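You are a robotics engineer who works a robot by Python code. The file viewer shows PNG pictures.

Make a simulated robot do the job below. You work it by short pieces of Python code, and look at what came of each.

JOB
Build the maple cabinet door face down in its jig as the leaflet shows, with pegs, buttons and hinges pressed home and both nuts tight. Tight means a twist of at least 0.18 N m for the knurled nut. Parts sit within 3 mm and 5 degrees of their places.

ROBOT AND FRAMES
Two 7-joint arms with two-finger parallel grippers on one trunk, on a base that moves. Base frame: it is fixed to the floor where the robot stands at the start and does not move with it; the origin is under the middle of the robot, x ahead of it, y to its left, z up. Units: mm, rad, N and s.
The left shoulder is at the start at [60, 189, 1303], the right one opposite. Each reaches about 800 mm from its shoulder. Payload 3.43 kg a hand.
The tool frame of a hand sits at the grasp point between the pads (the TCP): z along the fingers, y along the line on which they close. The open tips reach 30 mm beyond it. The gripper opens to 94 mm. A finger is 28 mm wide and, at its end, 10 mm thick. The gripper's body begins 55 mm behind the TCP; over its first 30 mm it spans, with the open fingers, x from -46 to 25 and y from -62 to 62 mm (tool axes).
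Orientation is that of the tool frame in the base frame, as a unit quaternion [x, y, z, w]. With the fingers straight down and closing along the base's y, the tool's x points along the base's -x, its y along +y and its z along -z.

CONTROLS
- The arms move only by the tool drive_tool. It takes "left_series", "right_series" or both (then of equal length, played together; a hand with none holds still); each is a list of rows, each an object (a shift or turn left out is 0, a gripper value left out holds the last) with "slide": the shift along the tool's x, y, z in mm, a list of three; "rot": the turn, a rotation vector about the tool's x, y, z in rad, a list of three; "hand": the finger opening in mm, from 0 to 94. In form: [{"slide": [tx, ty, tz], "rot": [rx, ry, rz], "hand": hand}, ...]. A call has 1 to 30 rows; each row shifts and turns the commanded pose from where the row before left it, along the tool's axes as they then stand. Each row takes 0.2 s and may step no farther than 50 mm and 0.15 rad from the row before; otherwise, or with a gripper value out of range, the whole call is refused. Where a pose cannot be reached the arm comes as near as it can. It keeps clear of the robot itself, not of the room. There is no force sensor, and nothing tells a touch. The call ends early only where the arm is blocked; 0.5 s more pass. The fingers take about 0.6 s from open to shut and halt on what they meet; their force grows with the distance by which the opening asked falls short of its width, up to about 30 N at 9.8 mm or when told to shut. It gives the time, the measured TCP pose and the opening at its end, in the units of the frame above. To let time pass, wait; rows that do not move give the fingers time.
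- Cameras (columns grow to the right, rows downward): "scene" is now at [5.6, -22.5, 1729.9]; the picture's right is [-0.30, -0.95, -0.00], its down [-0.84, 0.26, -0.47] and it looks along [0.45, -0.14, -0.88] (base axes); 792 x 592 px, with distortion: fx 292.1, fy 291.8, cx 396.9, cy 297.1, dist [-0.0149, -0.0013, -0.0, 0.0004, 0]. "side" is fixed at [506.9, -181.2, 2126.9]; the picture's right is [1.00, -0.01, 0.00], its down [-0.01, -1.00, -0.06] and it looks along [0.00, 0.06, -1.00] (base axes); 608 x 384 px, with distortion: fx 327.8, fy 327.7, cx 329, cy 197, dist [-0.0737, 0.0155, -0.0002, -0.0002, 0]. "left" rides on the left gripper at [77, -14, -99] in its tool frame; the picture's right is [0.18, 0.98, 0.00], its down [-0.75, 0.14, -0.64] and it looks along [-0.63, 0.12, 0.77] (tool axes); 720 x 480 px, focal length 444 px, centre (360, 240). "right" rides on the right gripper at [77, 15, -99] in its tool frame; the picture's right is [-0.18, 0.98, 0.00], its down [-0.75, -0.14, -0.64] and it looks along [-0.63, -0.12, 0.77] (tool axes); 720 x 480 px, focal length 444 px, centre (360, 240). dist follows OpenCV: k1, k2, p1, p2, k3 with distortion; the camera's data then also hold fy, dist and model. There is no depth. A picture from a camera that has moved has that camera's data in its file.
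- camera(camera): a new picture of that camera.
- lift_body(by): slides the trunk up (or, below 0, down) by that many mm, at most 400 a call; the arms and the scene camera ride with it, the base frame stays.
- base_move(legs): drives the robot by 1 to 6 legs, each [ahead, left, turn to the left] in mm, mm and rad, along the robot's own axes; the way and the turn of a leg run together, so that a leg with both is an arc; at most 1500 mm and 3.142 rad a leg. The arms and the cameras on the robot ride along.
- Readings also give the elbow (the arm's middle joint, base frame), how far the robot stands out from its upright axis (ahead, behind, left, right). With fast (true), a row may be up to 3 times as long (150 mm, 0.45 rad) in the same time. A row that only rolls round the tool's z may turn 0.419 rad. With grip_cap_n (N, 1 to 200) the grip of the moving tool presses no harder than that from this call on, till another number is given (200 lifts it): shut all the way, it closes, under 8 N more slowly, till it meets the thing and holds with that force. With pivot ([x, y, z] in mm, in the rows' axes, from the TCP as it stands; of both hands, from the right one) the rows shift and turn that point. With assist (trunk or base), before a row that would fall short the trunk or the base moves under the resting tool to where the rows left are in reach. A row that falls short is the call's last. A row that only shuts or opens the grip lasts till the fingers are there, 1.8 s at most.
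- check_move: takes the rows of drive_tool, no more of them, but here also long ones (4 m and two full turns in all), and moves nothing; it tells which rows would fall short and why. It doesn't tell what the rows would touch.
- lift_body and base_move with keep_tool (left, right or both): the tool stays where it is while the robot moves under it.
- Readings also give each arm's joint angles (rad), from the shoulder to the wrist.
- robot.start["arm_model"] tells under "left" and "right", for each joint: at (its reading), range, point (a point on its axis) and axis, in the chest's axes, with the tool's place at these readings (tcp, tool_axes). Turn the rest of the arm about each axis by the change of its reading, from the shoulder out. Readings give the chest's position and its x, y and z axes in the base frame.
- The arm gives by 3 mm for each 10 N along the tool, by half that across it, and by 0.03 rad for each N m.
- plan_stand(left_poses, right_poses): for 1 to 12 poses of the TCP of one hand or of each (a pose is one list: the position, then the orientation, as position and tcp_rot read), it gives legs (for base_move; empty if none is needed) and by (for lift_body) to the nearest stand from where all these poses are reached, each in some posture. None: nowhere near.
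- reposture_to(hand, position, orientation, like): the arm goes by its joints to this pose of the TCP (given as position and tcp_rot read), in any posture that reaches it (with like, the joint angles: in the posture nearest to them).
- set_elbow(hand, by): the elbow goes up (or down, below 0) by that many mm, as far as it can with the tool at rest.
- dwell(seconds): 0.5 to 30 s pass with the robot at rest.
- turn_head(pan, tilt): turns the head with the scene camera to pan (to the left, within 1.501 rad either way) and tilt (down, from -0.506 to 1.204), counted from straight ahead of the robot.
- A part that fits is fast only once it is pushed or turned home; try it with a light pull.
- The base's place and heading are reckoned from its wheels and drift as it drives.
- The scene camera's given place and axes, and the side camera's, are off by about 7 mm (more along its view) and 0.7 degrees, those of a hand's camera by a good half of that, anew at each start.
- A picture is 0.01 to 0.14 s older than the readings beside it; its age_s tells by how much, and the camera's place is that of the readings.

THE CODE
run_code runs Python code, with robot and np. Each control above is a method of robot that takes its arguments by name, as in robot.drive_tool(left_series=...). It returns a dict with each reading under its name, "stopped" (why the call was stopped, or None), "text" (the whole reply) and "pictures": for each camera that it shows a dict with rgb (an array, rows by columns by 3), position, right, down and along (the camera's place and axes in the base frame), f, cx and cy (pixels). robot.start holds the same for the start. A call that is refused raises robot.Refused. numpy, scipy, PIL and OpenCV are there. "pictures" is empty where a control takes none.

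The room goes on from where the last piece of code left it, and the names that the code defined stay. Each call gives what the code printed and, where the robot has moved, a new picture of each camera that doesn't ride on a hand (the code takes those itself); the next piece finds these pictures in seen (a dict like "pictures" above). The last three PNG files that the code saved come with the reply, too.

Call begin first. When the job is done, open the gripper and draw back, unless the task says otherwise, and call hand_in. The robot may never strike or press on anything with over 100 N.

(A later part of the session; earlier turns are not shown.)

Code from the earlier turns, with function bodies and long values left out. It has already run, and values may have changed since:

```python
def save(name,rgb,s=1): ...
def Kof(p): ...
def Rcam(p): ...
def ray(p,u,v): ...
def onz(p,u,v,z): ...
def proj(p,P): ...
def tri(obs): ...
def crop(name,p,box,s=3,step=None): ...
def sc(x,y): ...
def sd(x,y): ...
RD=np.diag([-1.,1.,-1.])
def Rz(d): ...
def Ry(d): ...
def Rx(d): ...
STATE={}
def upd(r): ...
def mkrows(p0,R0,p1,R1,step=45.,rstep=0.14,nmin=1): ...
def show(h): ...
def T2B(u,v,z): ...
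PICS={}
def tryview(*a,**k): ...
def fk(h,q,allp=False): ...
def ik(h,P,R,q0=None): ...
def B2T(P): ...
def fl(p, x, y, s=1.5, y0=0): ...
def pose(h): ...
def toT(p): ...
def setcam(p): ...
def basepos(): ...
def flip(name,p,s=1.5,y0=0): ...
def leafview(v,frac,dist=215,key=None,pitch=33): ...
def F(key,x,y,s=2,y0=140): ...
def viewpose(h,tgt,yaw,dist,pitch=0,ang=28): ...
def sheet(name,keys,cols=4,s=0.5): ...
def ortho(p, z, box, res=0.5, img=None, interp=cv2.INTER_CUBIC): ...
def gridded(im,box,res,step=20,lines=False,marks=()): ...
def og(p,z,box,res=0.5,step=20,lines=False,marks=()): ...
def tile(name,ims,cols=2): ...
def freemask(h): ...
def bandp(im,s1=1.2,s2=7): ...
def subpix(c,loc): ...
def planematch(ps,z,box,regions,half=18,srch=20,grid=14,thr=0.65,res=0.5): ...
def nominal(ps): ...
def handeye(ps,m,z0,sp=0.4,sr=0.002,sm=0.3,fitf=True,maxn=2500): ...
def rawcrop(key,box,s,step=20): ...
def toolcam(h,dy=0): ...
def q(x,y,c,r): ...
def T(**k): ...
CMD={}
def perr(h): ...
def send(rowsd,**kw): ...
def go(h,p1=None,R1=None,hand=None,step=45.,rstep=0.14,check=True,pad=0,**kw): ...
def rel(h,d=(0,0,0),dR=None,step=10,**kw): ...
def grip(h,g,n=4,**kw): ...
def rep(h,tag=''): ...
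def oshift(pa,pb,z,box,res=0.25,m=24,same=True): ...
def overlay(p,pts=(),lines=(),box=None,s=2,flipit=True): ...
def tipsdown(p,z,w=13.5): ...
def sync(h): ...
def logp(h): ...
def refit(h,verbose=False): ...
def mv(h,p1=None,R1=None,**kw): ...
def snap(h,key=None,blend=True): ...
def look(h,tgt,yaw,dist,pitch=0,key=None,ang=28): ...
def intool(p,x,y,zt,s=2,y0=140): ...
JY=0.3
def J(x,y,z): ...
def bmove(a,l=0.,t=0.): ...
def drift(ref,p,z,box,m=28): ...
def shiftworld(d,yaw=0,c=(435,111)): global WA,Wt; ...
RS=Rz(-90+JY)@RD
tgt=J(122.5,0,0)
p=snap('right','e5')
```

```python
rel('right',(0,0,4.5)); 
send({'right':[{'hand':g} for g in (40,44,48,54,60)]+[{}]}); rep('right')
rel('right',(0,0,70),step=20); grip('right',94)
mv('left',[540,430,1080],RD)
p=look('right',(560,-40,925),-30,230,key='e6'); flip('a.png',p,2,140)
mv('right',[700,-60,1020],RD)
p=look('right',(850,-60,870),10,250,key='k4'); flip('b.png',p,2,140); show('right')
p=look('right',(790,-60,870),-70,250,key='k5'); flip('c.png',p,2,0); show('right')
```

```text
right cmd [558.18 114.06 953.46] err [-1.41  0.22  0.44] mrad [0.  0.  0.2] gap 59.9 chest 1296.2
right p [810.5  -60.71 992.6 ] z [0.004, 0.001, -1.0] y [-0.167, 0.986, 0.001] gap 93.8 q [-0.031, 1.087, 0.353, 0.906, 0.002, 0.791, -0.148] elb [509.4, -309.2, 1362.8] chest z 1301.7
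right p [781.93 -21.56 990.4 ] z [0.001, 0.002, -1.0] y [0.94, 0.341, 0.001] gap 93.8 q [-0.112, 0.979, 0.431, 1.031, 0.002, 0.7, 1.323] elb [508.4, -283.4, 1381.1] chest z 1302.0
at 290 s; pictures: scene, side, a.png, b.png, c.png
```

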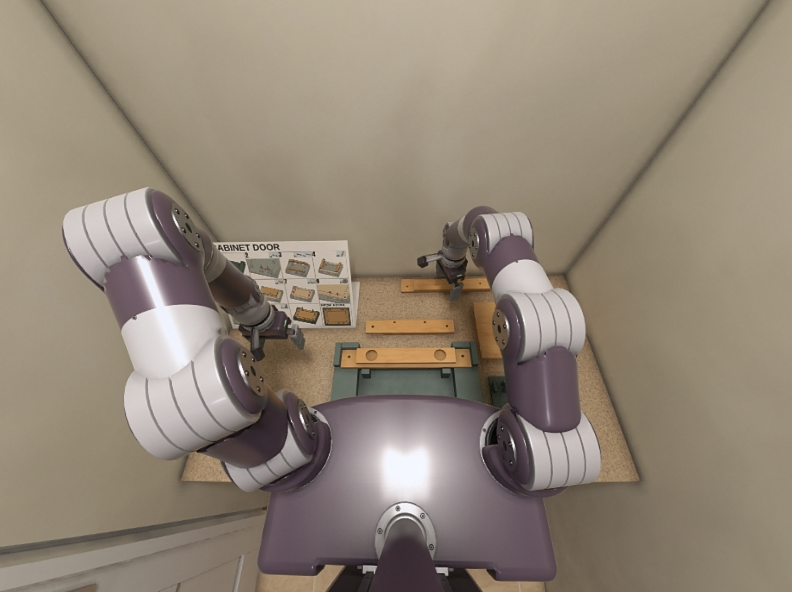

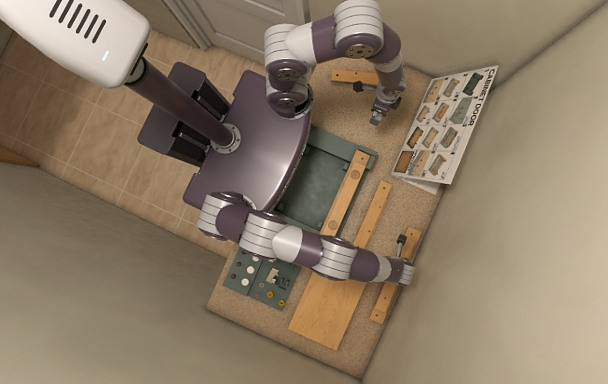

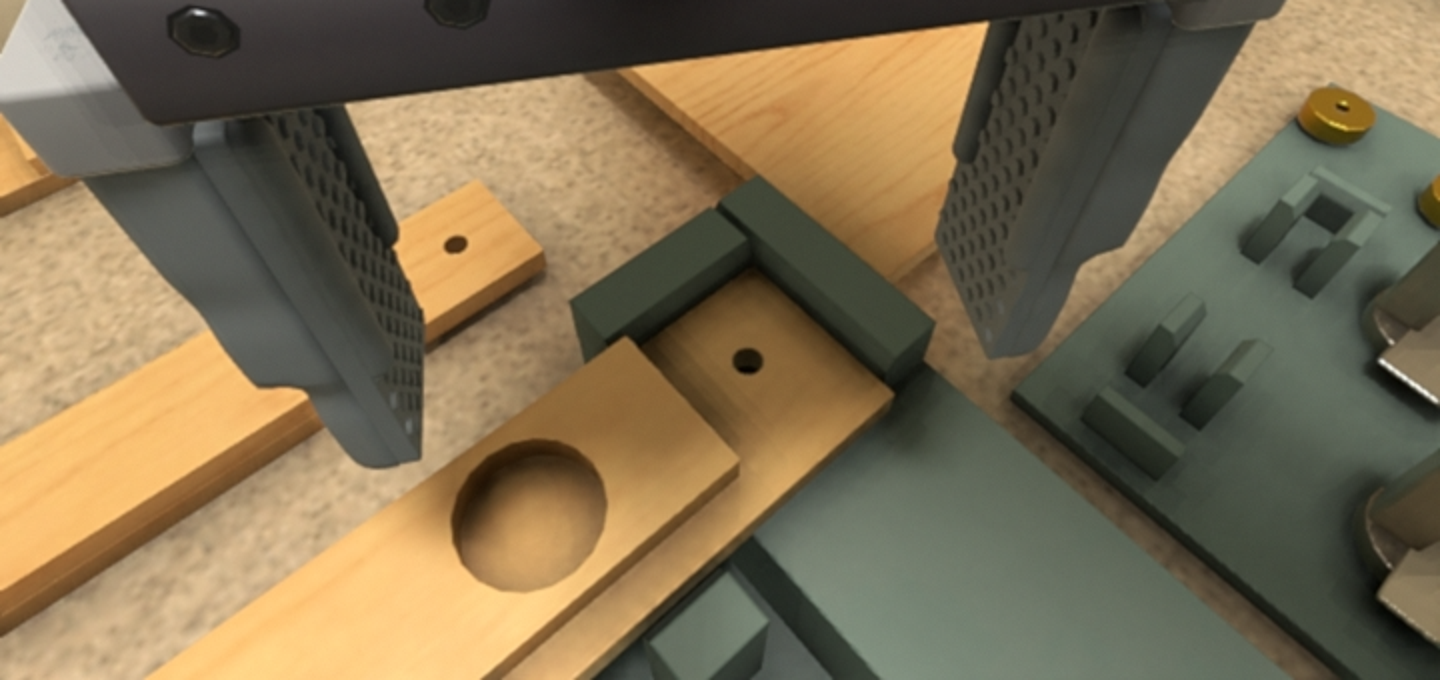

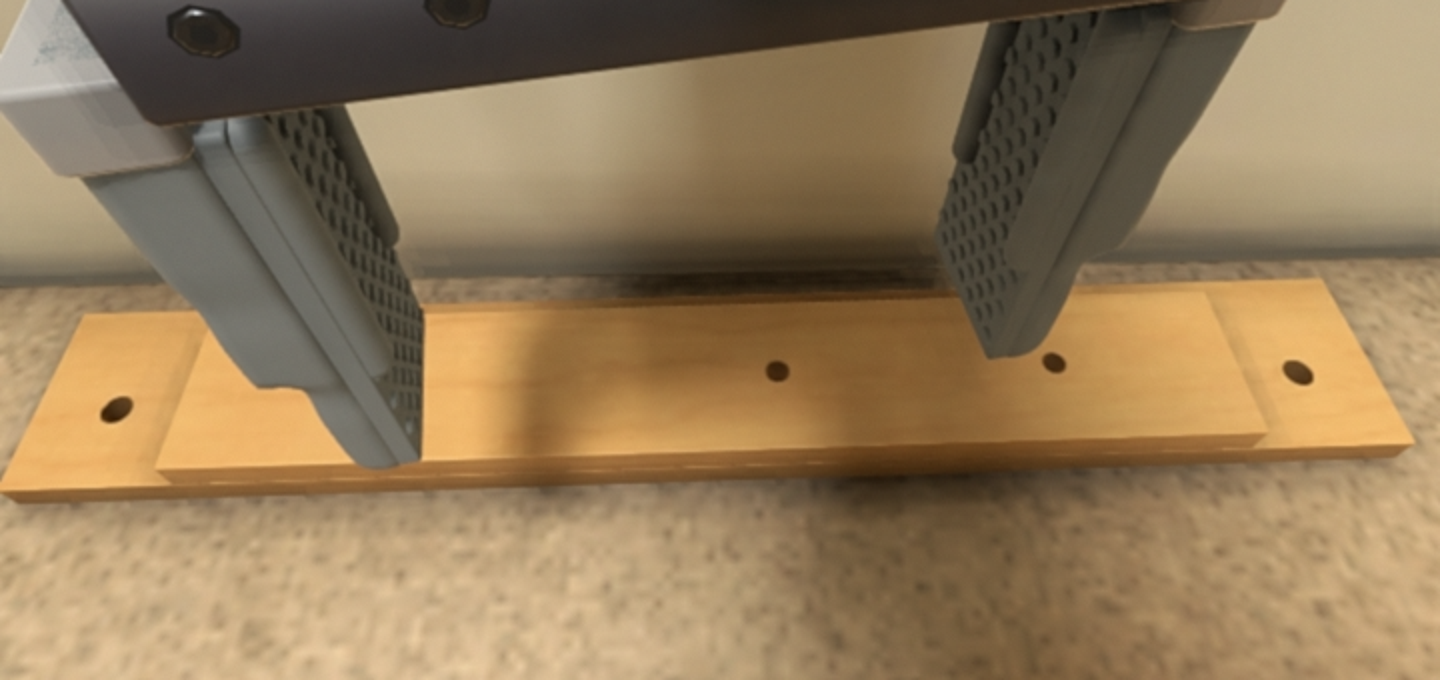

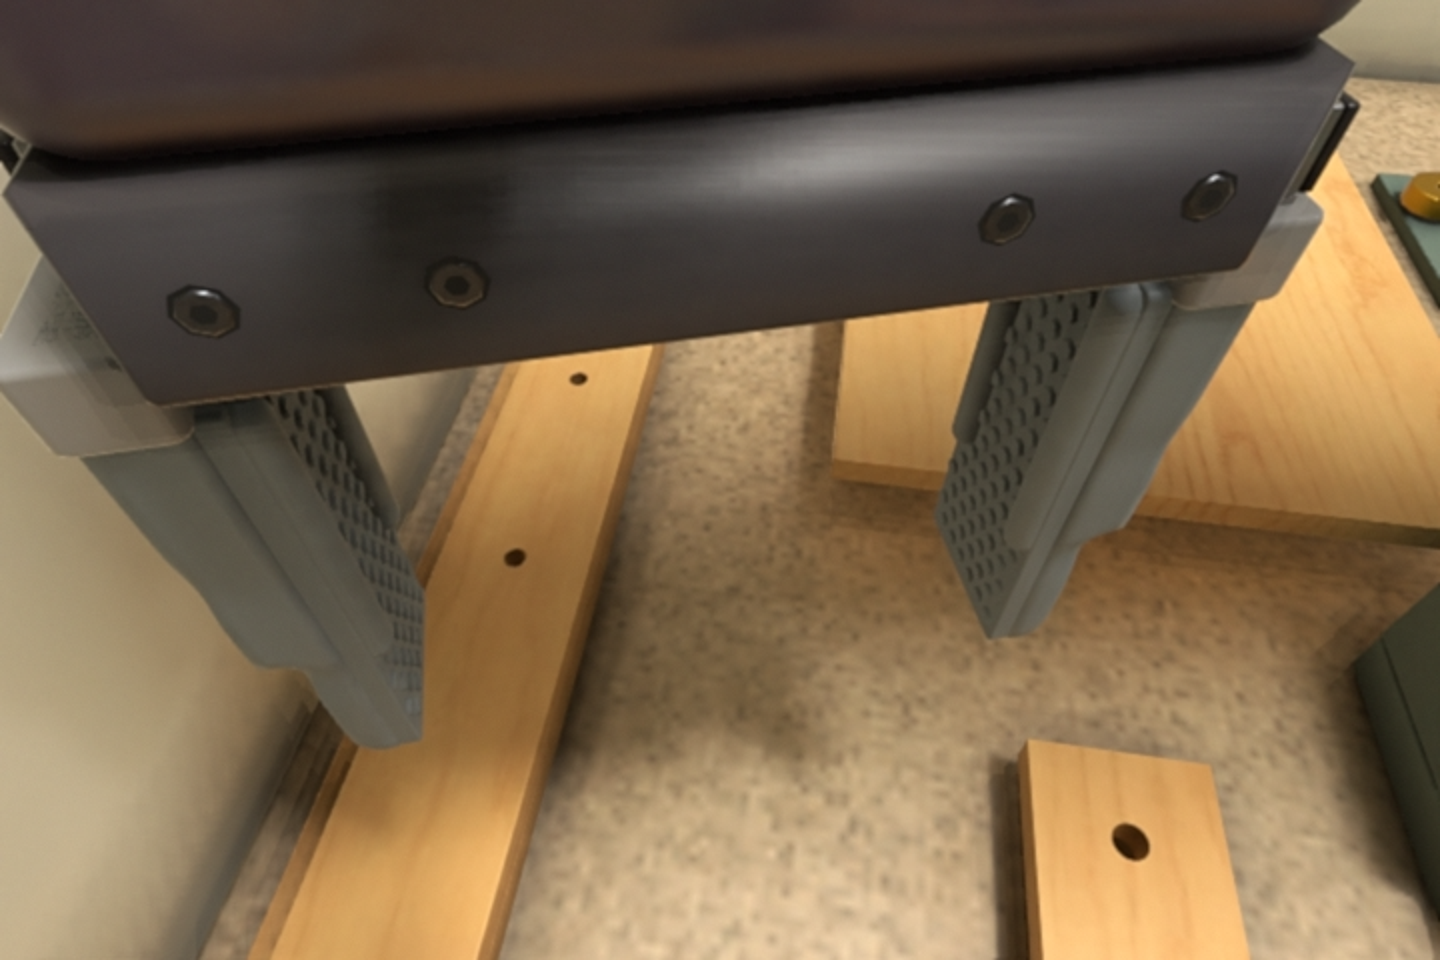

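```python
T(h1=[F('k4',777,371),F('k5',514,557,2,0)],h2=[F('k4',1054,363),F('k5',578,378,2,0)],pan=[F('k5',833,461,2,0),F('fR1',908,406)])
for n,o,z in [('holeL',F('k4',117,409),866),('holeR',F('k4',1297,372),866),('ULn',F('k4',156,470),876),('URn',F('k4',1266,431),876),('URf',F('k4',1205,292),876),('Uf',F('k4',600,306),876),('LRf',F('k4',1320,278),866),('LLf',F('k4',83,315),866),('Uf5',F('k5',470,470,2,0),876),('Uf5b',F('k5',275,955,2,0),876),
  ('wall',F('k4',100,286),856),('wall',F('k4',1300,262),856),('wall5',F('k5',200,950,2,0),856),('wall5',F('k5',470,385,2,0),856),('h1',F('k4',777,371),876),('h2',F('k4',1054,363),876),('pan',F('k5',833,461,2,0),903)]:
    print(n,onz(*o,z))
print(intool(PICS['k5'],3,194,-75,2,0),intool(PICS['k5'],150,403,-55,2,0),intool(PICS['k5'],1243,268,-55,2,0))
```

```text
h1 [849.19 -81.25 877.17] [0.26, 0.26]
h2 [ 849.61 -158.05  877.19] [0.27, 0.27]
pan [ 759.8  -117.33  896.1 ] [1.01, 1.01]
holeL [848.64 103.36 866.  ]
holeR [ 851.34 -232.64  866.  ]
ULn [825.97  79.25 876.  ]
URn [ 828.95 -209.17  876.  ]
URf [ 872.96 -209.8   876.  ]
Uf [872.77 -31.28 876.  ]
LRf [ 883.8  -254.61  866.  ]
LLf [880.25 126.29 866.  ]
Uf5 [ 873.39 -112.41  876.  ]
Uf5b [869.82  28.82 876.  ]
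wall [897.9  133.81 856.  ]
wall [ 897.11 -259.41  856.  ]
wall5 [897.67  27.88 856.  ]
wall5 [ 897.14 -168.92  856.  ]
h1 [850.13 -81.44 876.  ]
h2 [ 850.57 -158.72  876.  ]
pan [ 759.41 -110.25  903.  ]
[ 30.04  43.21 -75.  ] [ 25.81  45.64 -55.  ] [ 26.56 -44.26 -55.  ]
at 290 s; pictures: none, as the robot has not moved
```

```python
RS2=Rz(-89.45)@RD
mv('right',[800,-64.6,980],RS2,hand=76); mv('right',[830,-64.6,940],RS2,step=20); mv('right',[837,-64.6,920],RS2,step=8,pad=1); rep('right'); show('right')
p=snap('right','fs1')
save('a.png',overlay(p,lines=tipsdown(p,876.5),box=(0,0,720,340)))
save('b.png',og(p,876.5,(790,910,-180,0),0.25,10,marks=[p['tp'][:2],p['tp'][:2]+[38,0]]))
```

```text
right cmd [837.04 -64.48 919.87] err [ 0.25  0.57 -0.87] mrad [ 1.4 -1.1  1. ] gap 75.7 chest 1302.0
right p [837.29 -63.9  919.  ] z [0.001, 0.002, -1.0] y [1.0, 0.011, 0.001] gap 75.7 q [-0.024, 1.494, 0.164, 0.579, 0.002, 0.904, 1.573] elb [515.1, -315.6, 1266.7] chest z 1302.0
at 294 s; pictures: scene, side, a.png, b.png
```

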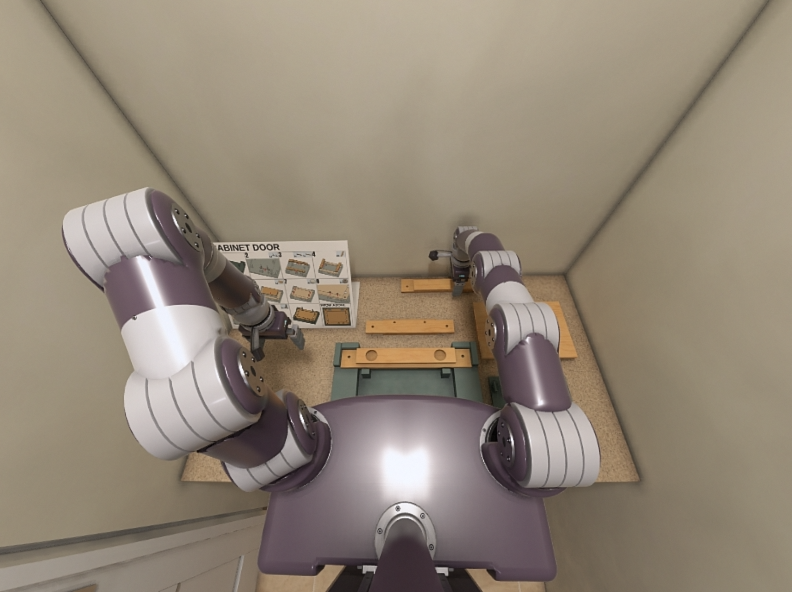

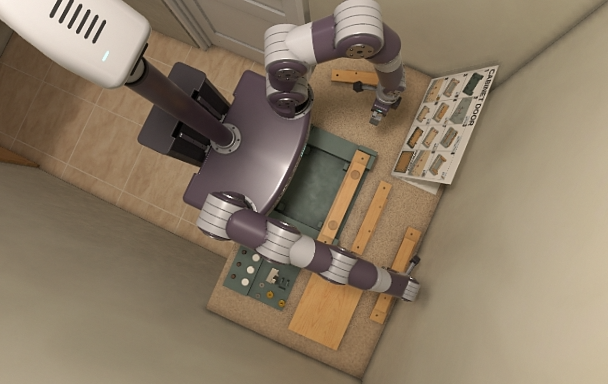

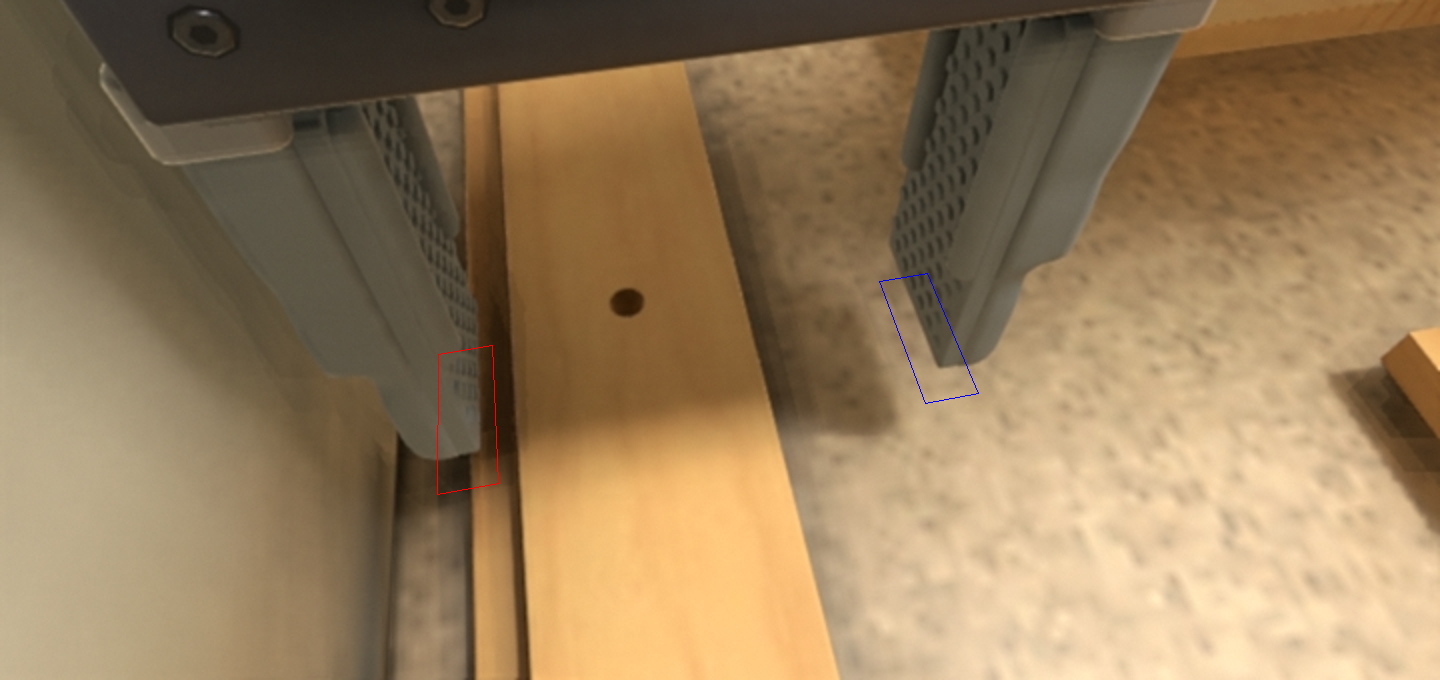

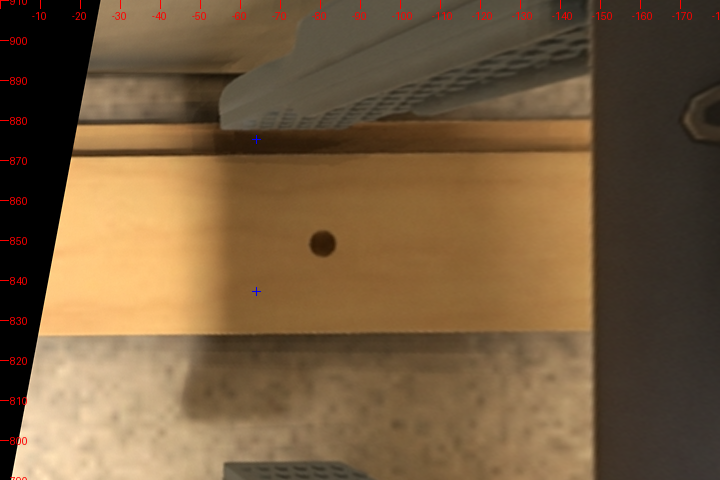

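```python
rel('right',(0,0,-20.5),step=7); rep('right')
rel('right',(-38,0,0),step=5); rep('right')
go('right',CMD['right'][0]+[15.5,0,0],hand=60,step=5,check=False,pad=2); rep('right')
p=snap('right','fs2')
save('a.png',overlay(p,lines=tipsdown(p,876.5),box=(0,0,720,340)))
save('b.png',og(p,876.5,(760,880,-150,0),0.25,10,marks=[p['tp'][:2]]))
```

```text
right cmd [837.04 -64.48 899.37] err [ 0.76 -0.29  0.83] mrad [ 1.4 -1.1  1. ] gap 75.6 chest 1302.0
 right cmd [799.04 -64.48 899.37] err [ 0.04 -0.6   2.03] mrad [ 1.4 -1.1  1. ] gap 76.2 chest 1301.7
 right cmd [814.54 -64.48 899.37] err [ 0.25 -0.53  1.43] mrad [-0.3 -0.   1. ] gap 59.7 chest 1301.7
at 298 s; pictures: scene, side, a.png, b.png
```

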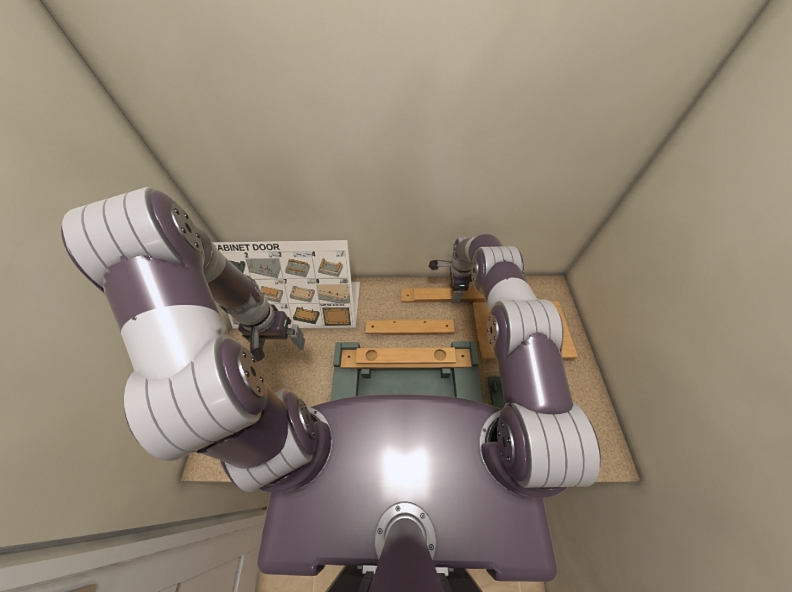

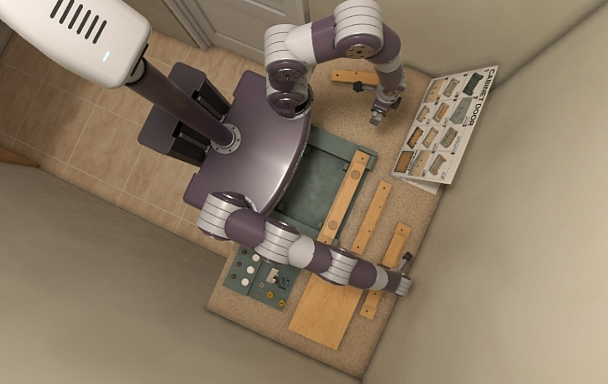

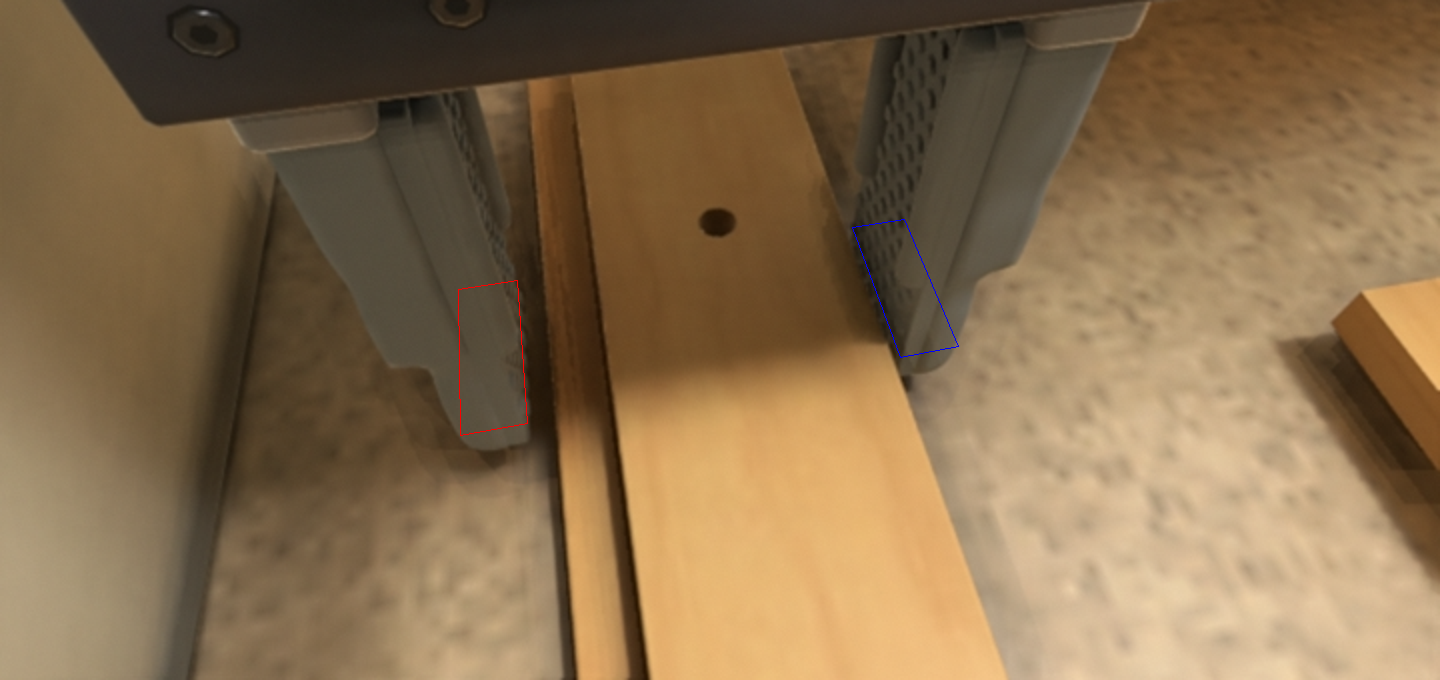

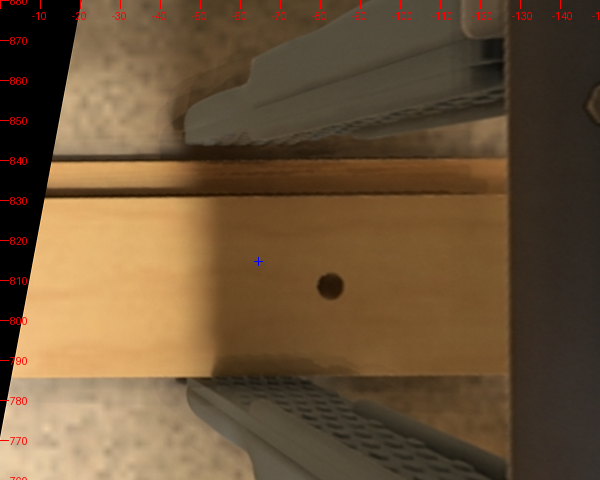

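```python
rel('right',(-6.3,0,-1.2),step=3); rep('right')
send({'right':[{'hand':g} for g in (54,49,45,41,36,30,0)]+[{},{}]}); rep('right'); pg=pose('right')[0]
p=snap('right','fs3'); flip('a.png',p,2,140)
rel('right',(0,0,25),step=5); rel('right',(0,0,110),step=22); rep('right')
mv('right',[640,-30,1040],RS,step=30); rep('right')
p=snap('right','fs4'); flip('b.png',p,2,140)
```

```text
right cmd [808.24 -64.48 898.17] err [1.45 0.98 0.43] mrad [ 1.4 -1.1  1. ] gap 60.1 chest 1301.7
 right cmd [808.24 -64.48 898.17] err [0.89 0.06 0.53] mrad [-1.4 -1.7  1. ] gap 54.8 chest 1301.7
 right cmd [ 808.24  -64.48 1033.17] err [-0.57 -0.61  0.33] mrad [-0.8 -4.5  1. ] gap 0.1 chest 1301.7
 right cmd [ 639.89  -29.89 1040.02] err [-0.68  0.58  0.38] mrad [-2.9 -4.6 -4. ] gap 0.1 chest 1301.7
at 306 s; pictures: scene, side, a.png, b.png
```

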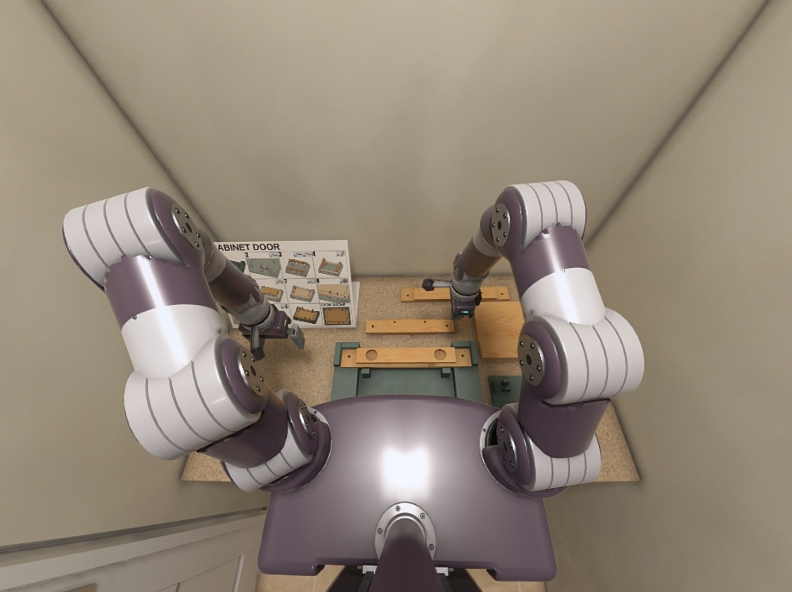

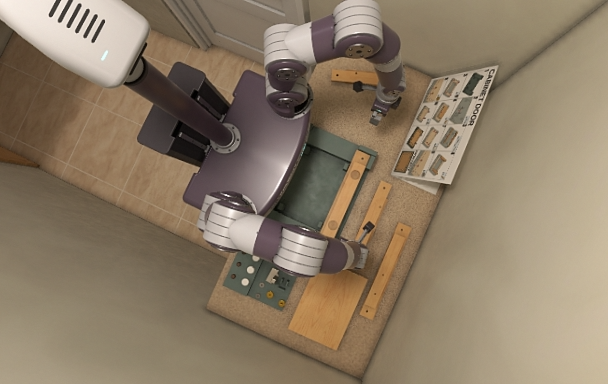

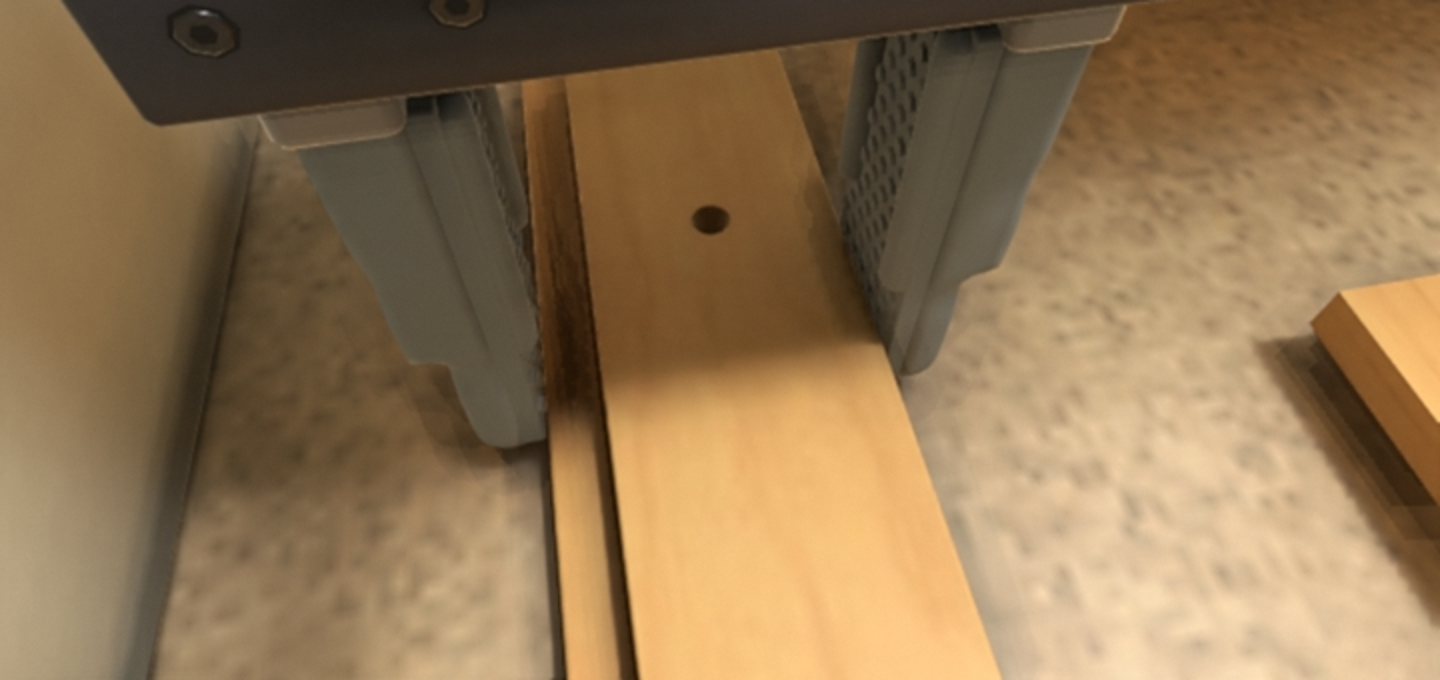

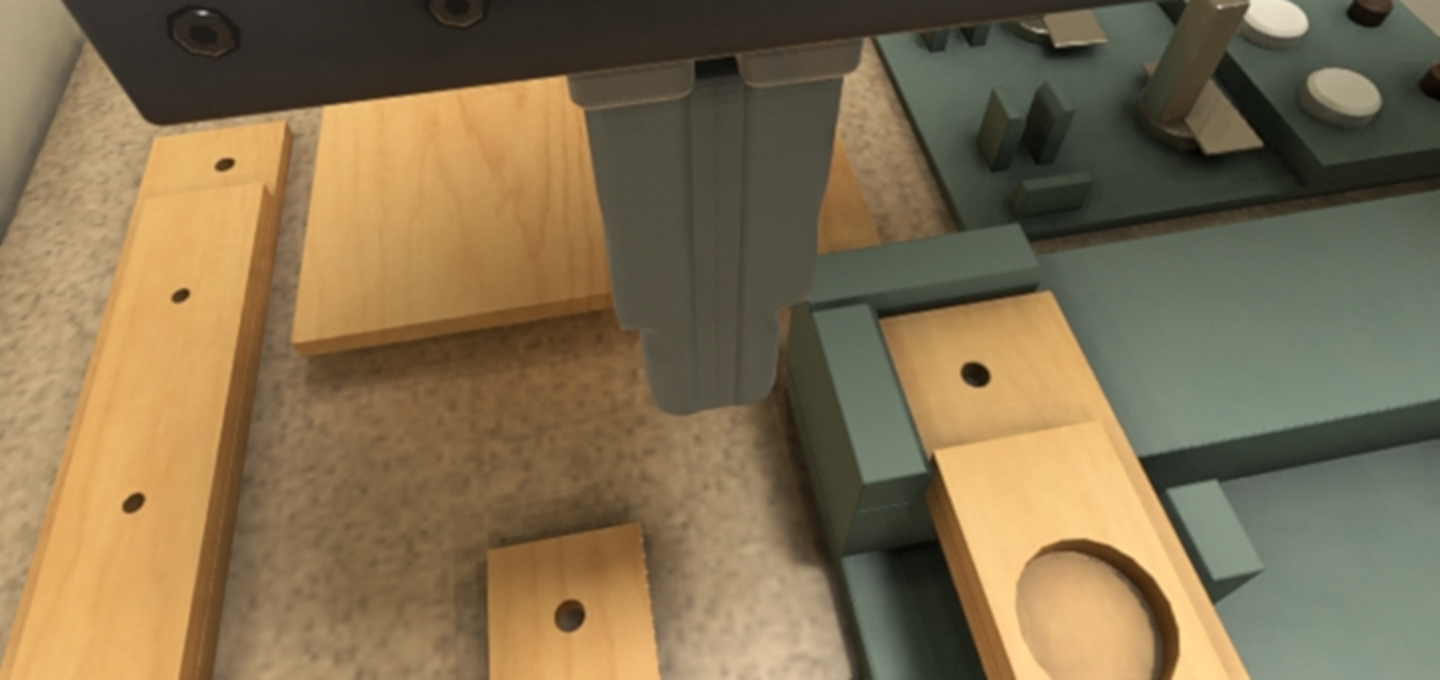

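```python
print(onz(*F('fs4',133,502),877),onz(*F('fs4',180,295),877))
mv('right',[812,-64.6,1000],RS2,hand=72); mv('right',[812,-64.6,922],RS2,step=20,pad=1); rep('right')
p=snap('right','fs5')
save('a.png',overlay(p,lines=tipsdown(p,866.5),box=(0,0,720,340)))
save('b.png',og(p,876.5,(760,880,-150,0),0.25,10,marks=[p['tp'][:2]]))
```

```text
[807.65 -84.46 877.  ] [ 807.88 -161.25  877.  ]
 right cmd [811.97 -64.64 922.19] err [-0.53 -0.26  1.31] mrad [-3.4 -2.   2.7] gap 71.7 chest 1301.3
at 309 s; pictures: scene, side, a.png, b.png
```

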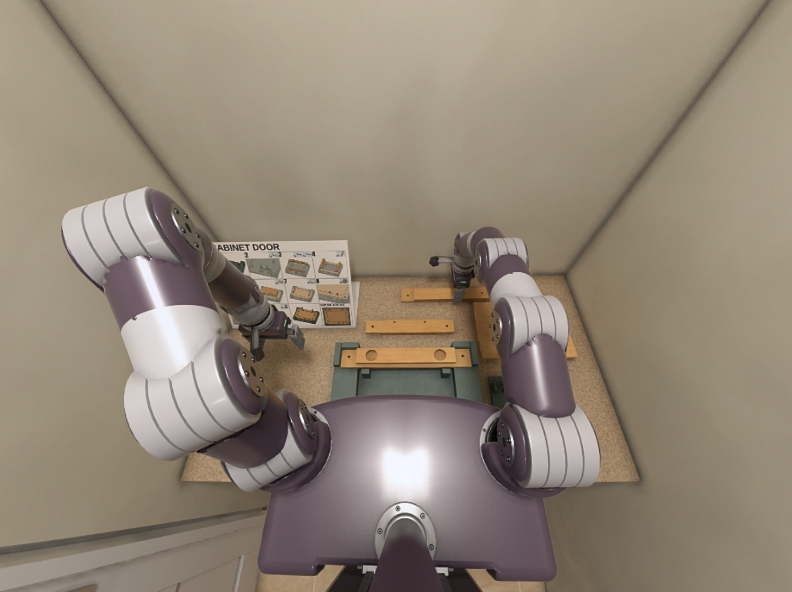

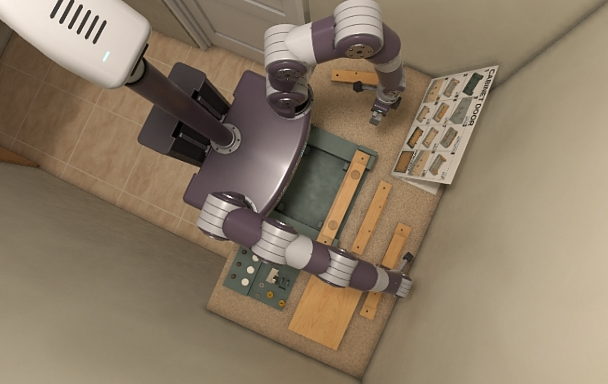

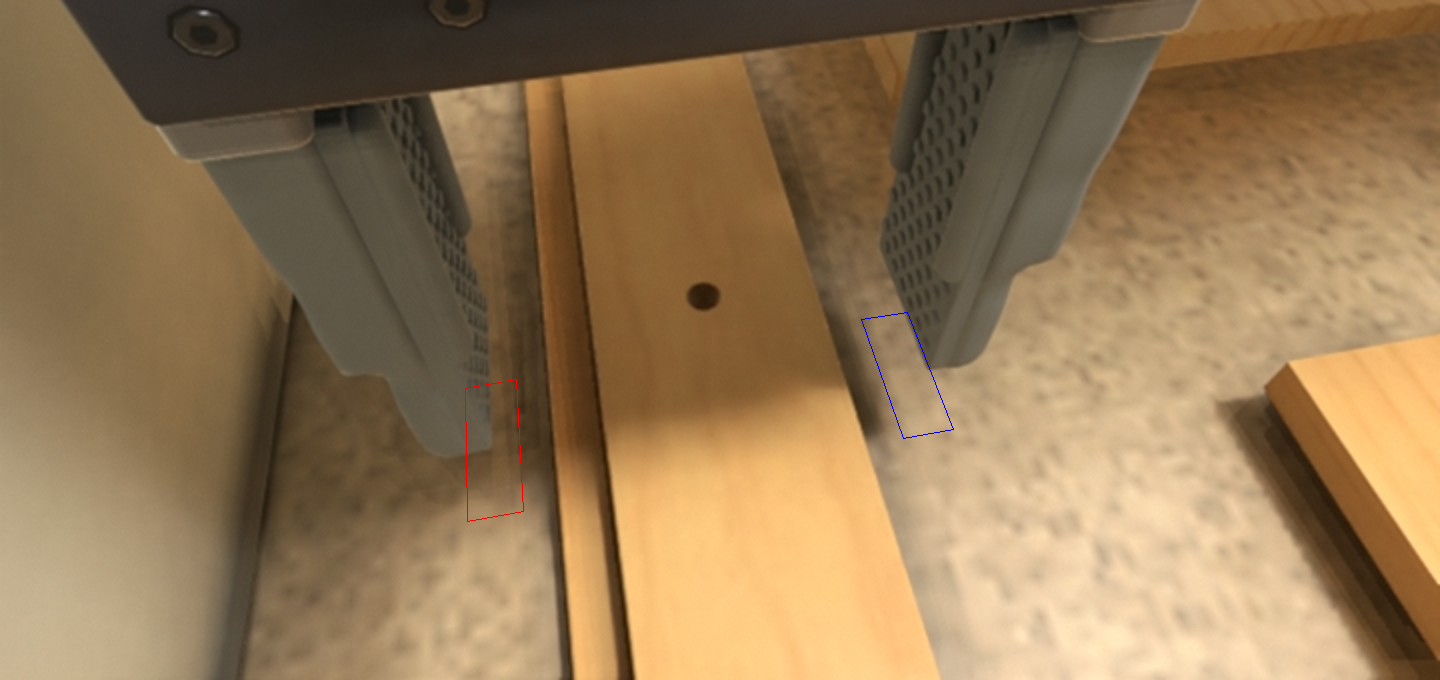

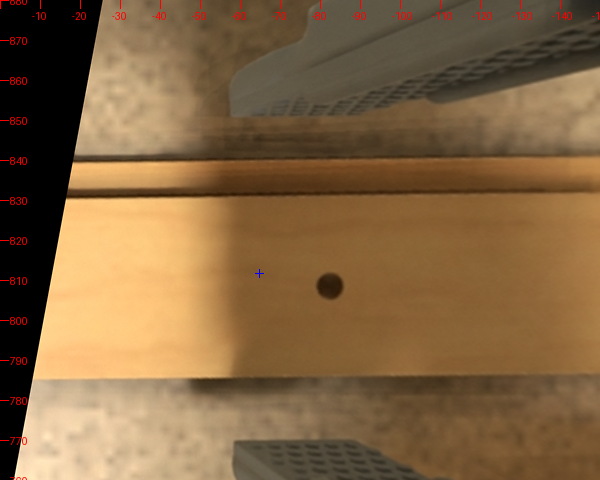

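```python
rel('right',(1.5,0,-30),step=8); rep('right')
send({'right':[{'hand':g} for g in (65,59,55,51,45,38,0)]+[{},{}]}); rep('right'); pg=pose('right')[0]
p=snap('right','fs3'); flip('a.png',p,2,140)
rel('right',(0,0,10),step=4); rep('right')
assert 52<STATE['right_finger_gap']<56
rel('right',(0,0,135),step=22); rep('right')
mv('right',[640,-30,1040],RS,step=30); rep('right')
p=snap('right','fs4'); flip('b.png',p,2,140)
```

```text
right cmd [813.47 -64.64 892.19] err [ 0.68 -0.66  0.11] mrad [-3.4 -2.   2.7] gap 71.7 chest 1301.3
 right cmd [813.47 -64.64 892.19] err [ 0.2  -0.55  0.11] mrad [-5.1 -0.9  2.7] gap 54.8 chest 1301.3
 right cmd [813.47 -64.64 902.19] err [ 1.77 -0.16 -0.09] mrad [-5.1 -0.9  2.7] gap 54.8 chest 1301.3
 right cmd [ 813.47  -64.64 1037.19] err [0.63 0.42 2.31] mrad [-5.1 -0.9  2.7] gap 54.8 chest 1301.3
 right cmd [ 639.93  -30.12 1040.12] err [-0.59 -0.89  1.38] mrad [-0.5 -4.2  2.5] gap 54.8 chest 1301.3
at 317 s; pictures: scene, side, a.png, b.png
```

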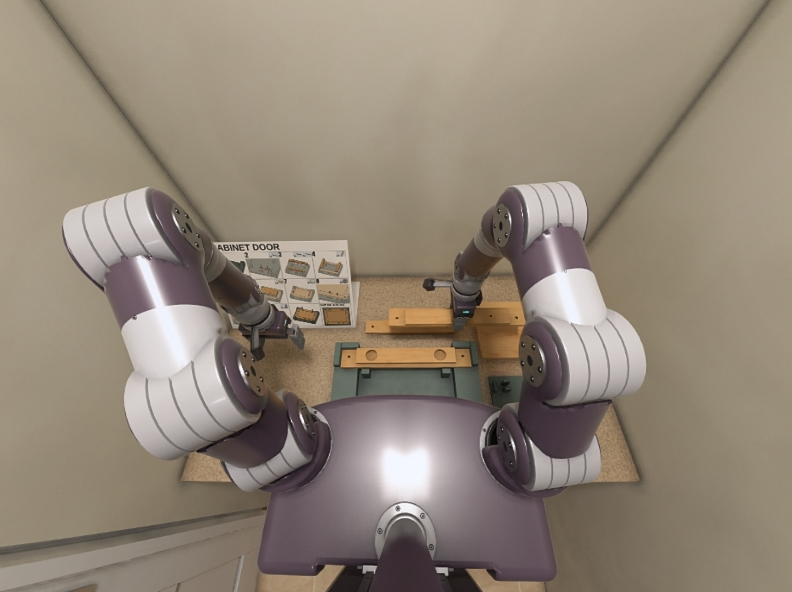

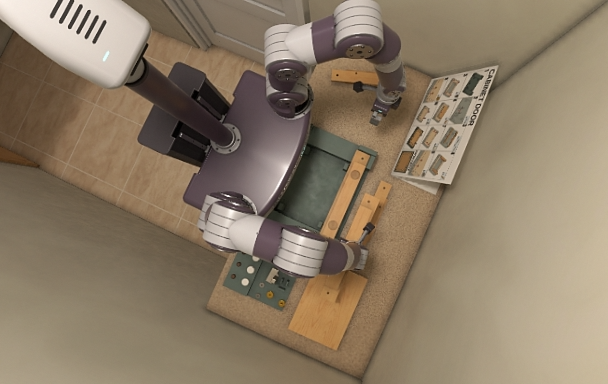

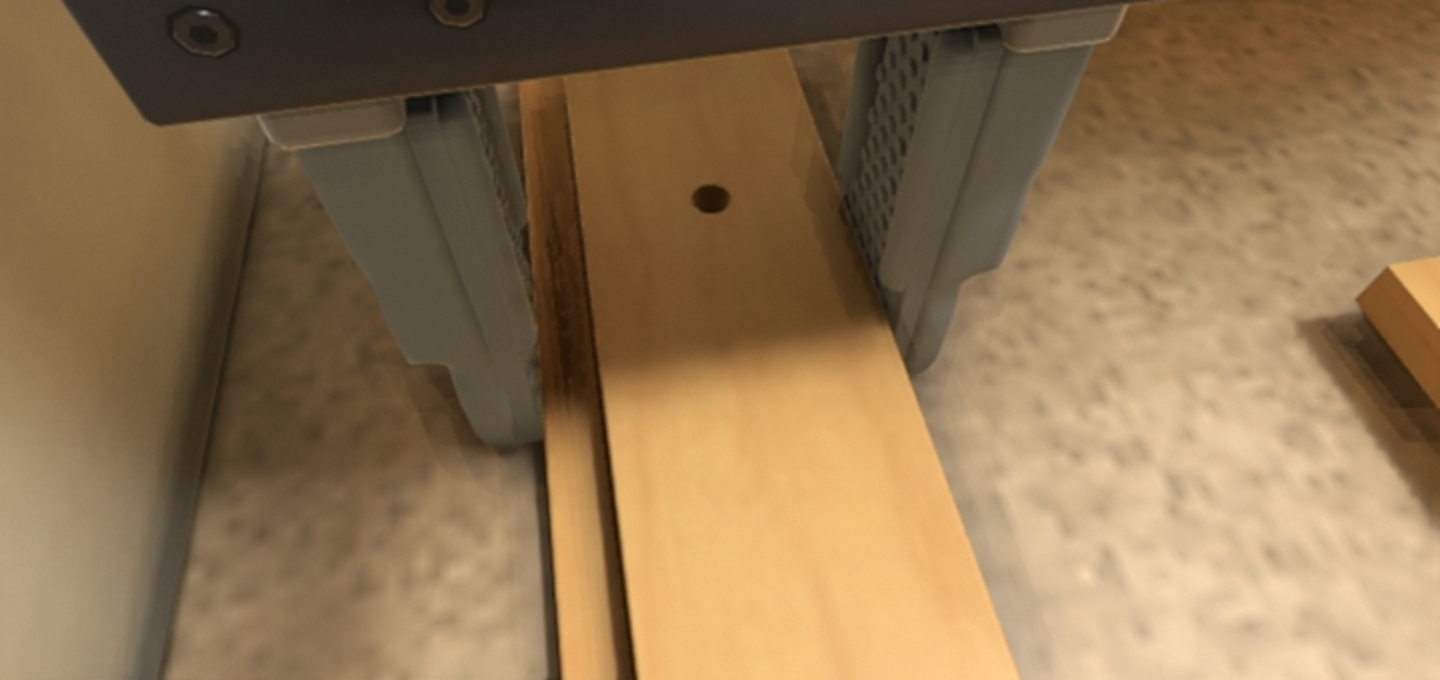

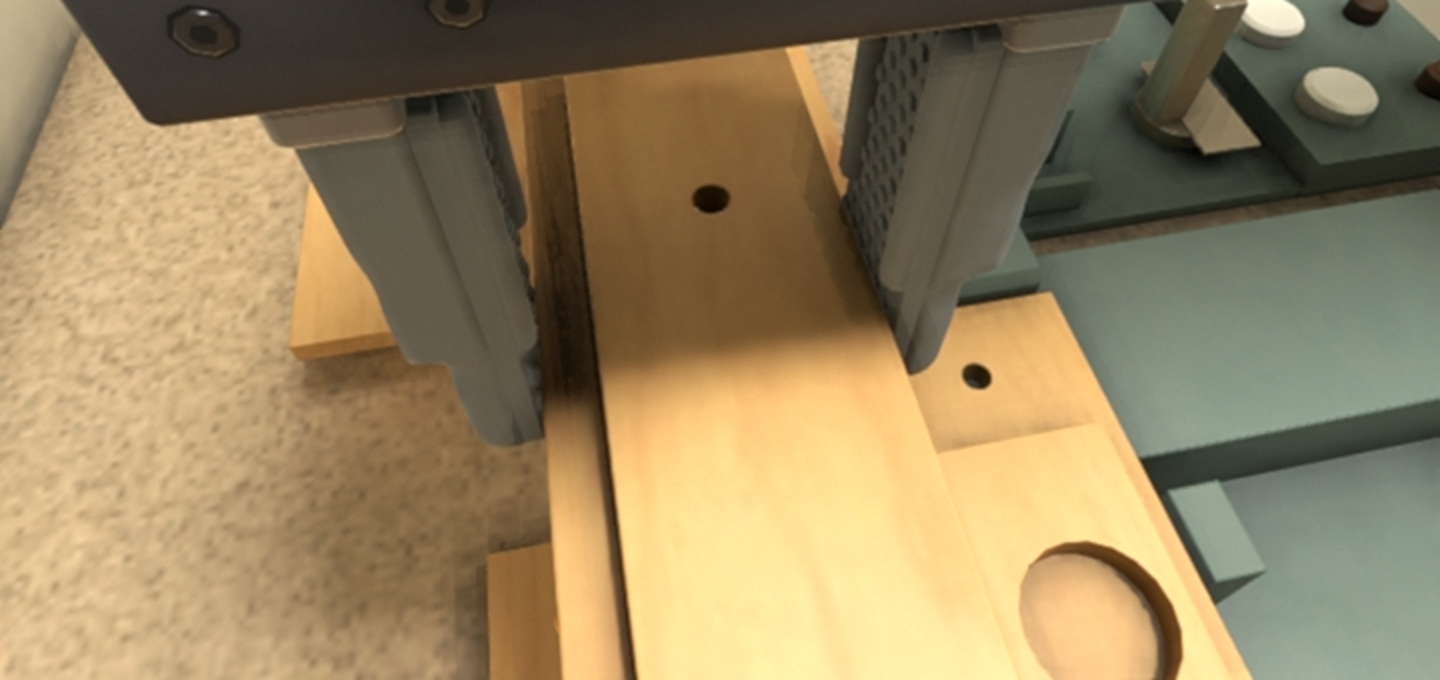

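```python
HT=intool(PICS['fs4'],711,198,15.5); print('hole in tool',HT, intool(PICS['fs4'],636,675,15.5),intool(PICS['fs4'],567,80,15.5),intool(PICS['fs4'],1018,675,15.5),intool(PICS['fs4'],787,55,15.5))
bmove(-225)
mv('right',[400,50,1030],RS,step=30)
mv('right',[390,111,1000],RS,step=30); mv('right',[390,111,986],RS,step=8,pad=1); rep('right'); show('right')
p=snap('right','fs6'); flip('a.png',p,2,140)
```

```text
hole in tool [-16.82  -5.08  15.5 ] [54.46 17.77 15.5 ] [-51.63  16.78  15.5 ] [ 63.32 -27.09  15.5 ] [-50.55 -27.08  15.5 ]
base None (array([  1.1, 118.9]), np.float64(-0.6820303242954715))
 right cmd [390.5  110.73 985.63] err [ 0.81 -0.46 -0.63] mrad [-0.5 -0.9 -0.9] gap 54.8 chest 1301.0
right p [391.3  110.27 985.  ] z [0.002, -0.001, -1.0] y [1.0, 0.004, 0.002] gap 54.8 q [-0.515, 0.646, 0.654, 1.529, -0.009, 0.311, 2.077] elb [279.3, -72.0, 1435.4] chest z 1301.0
at 323 s; pictures: scene, side, a.png
```

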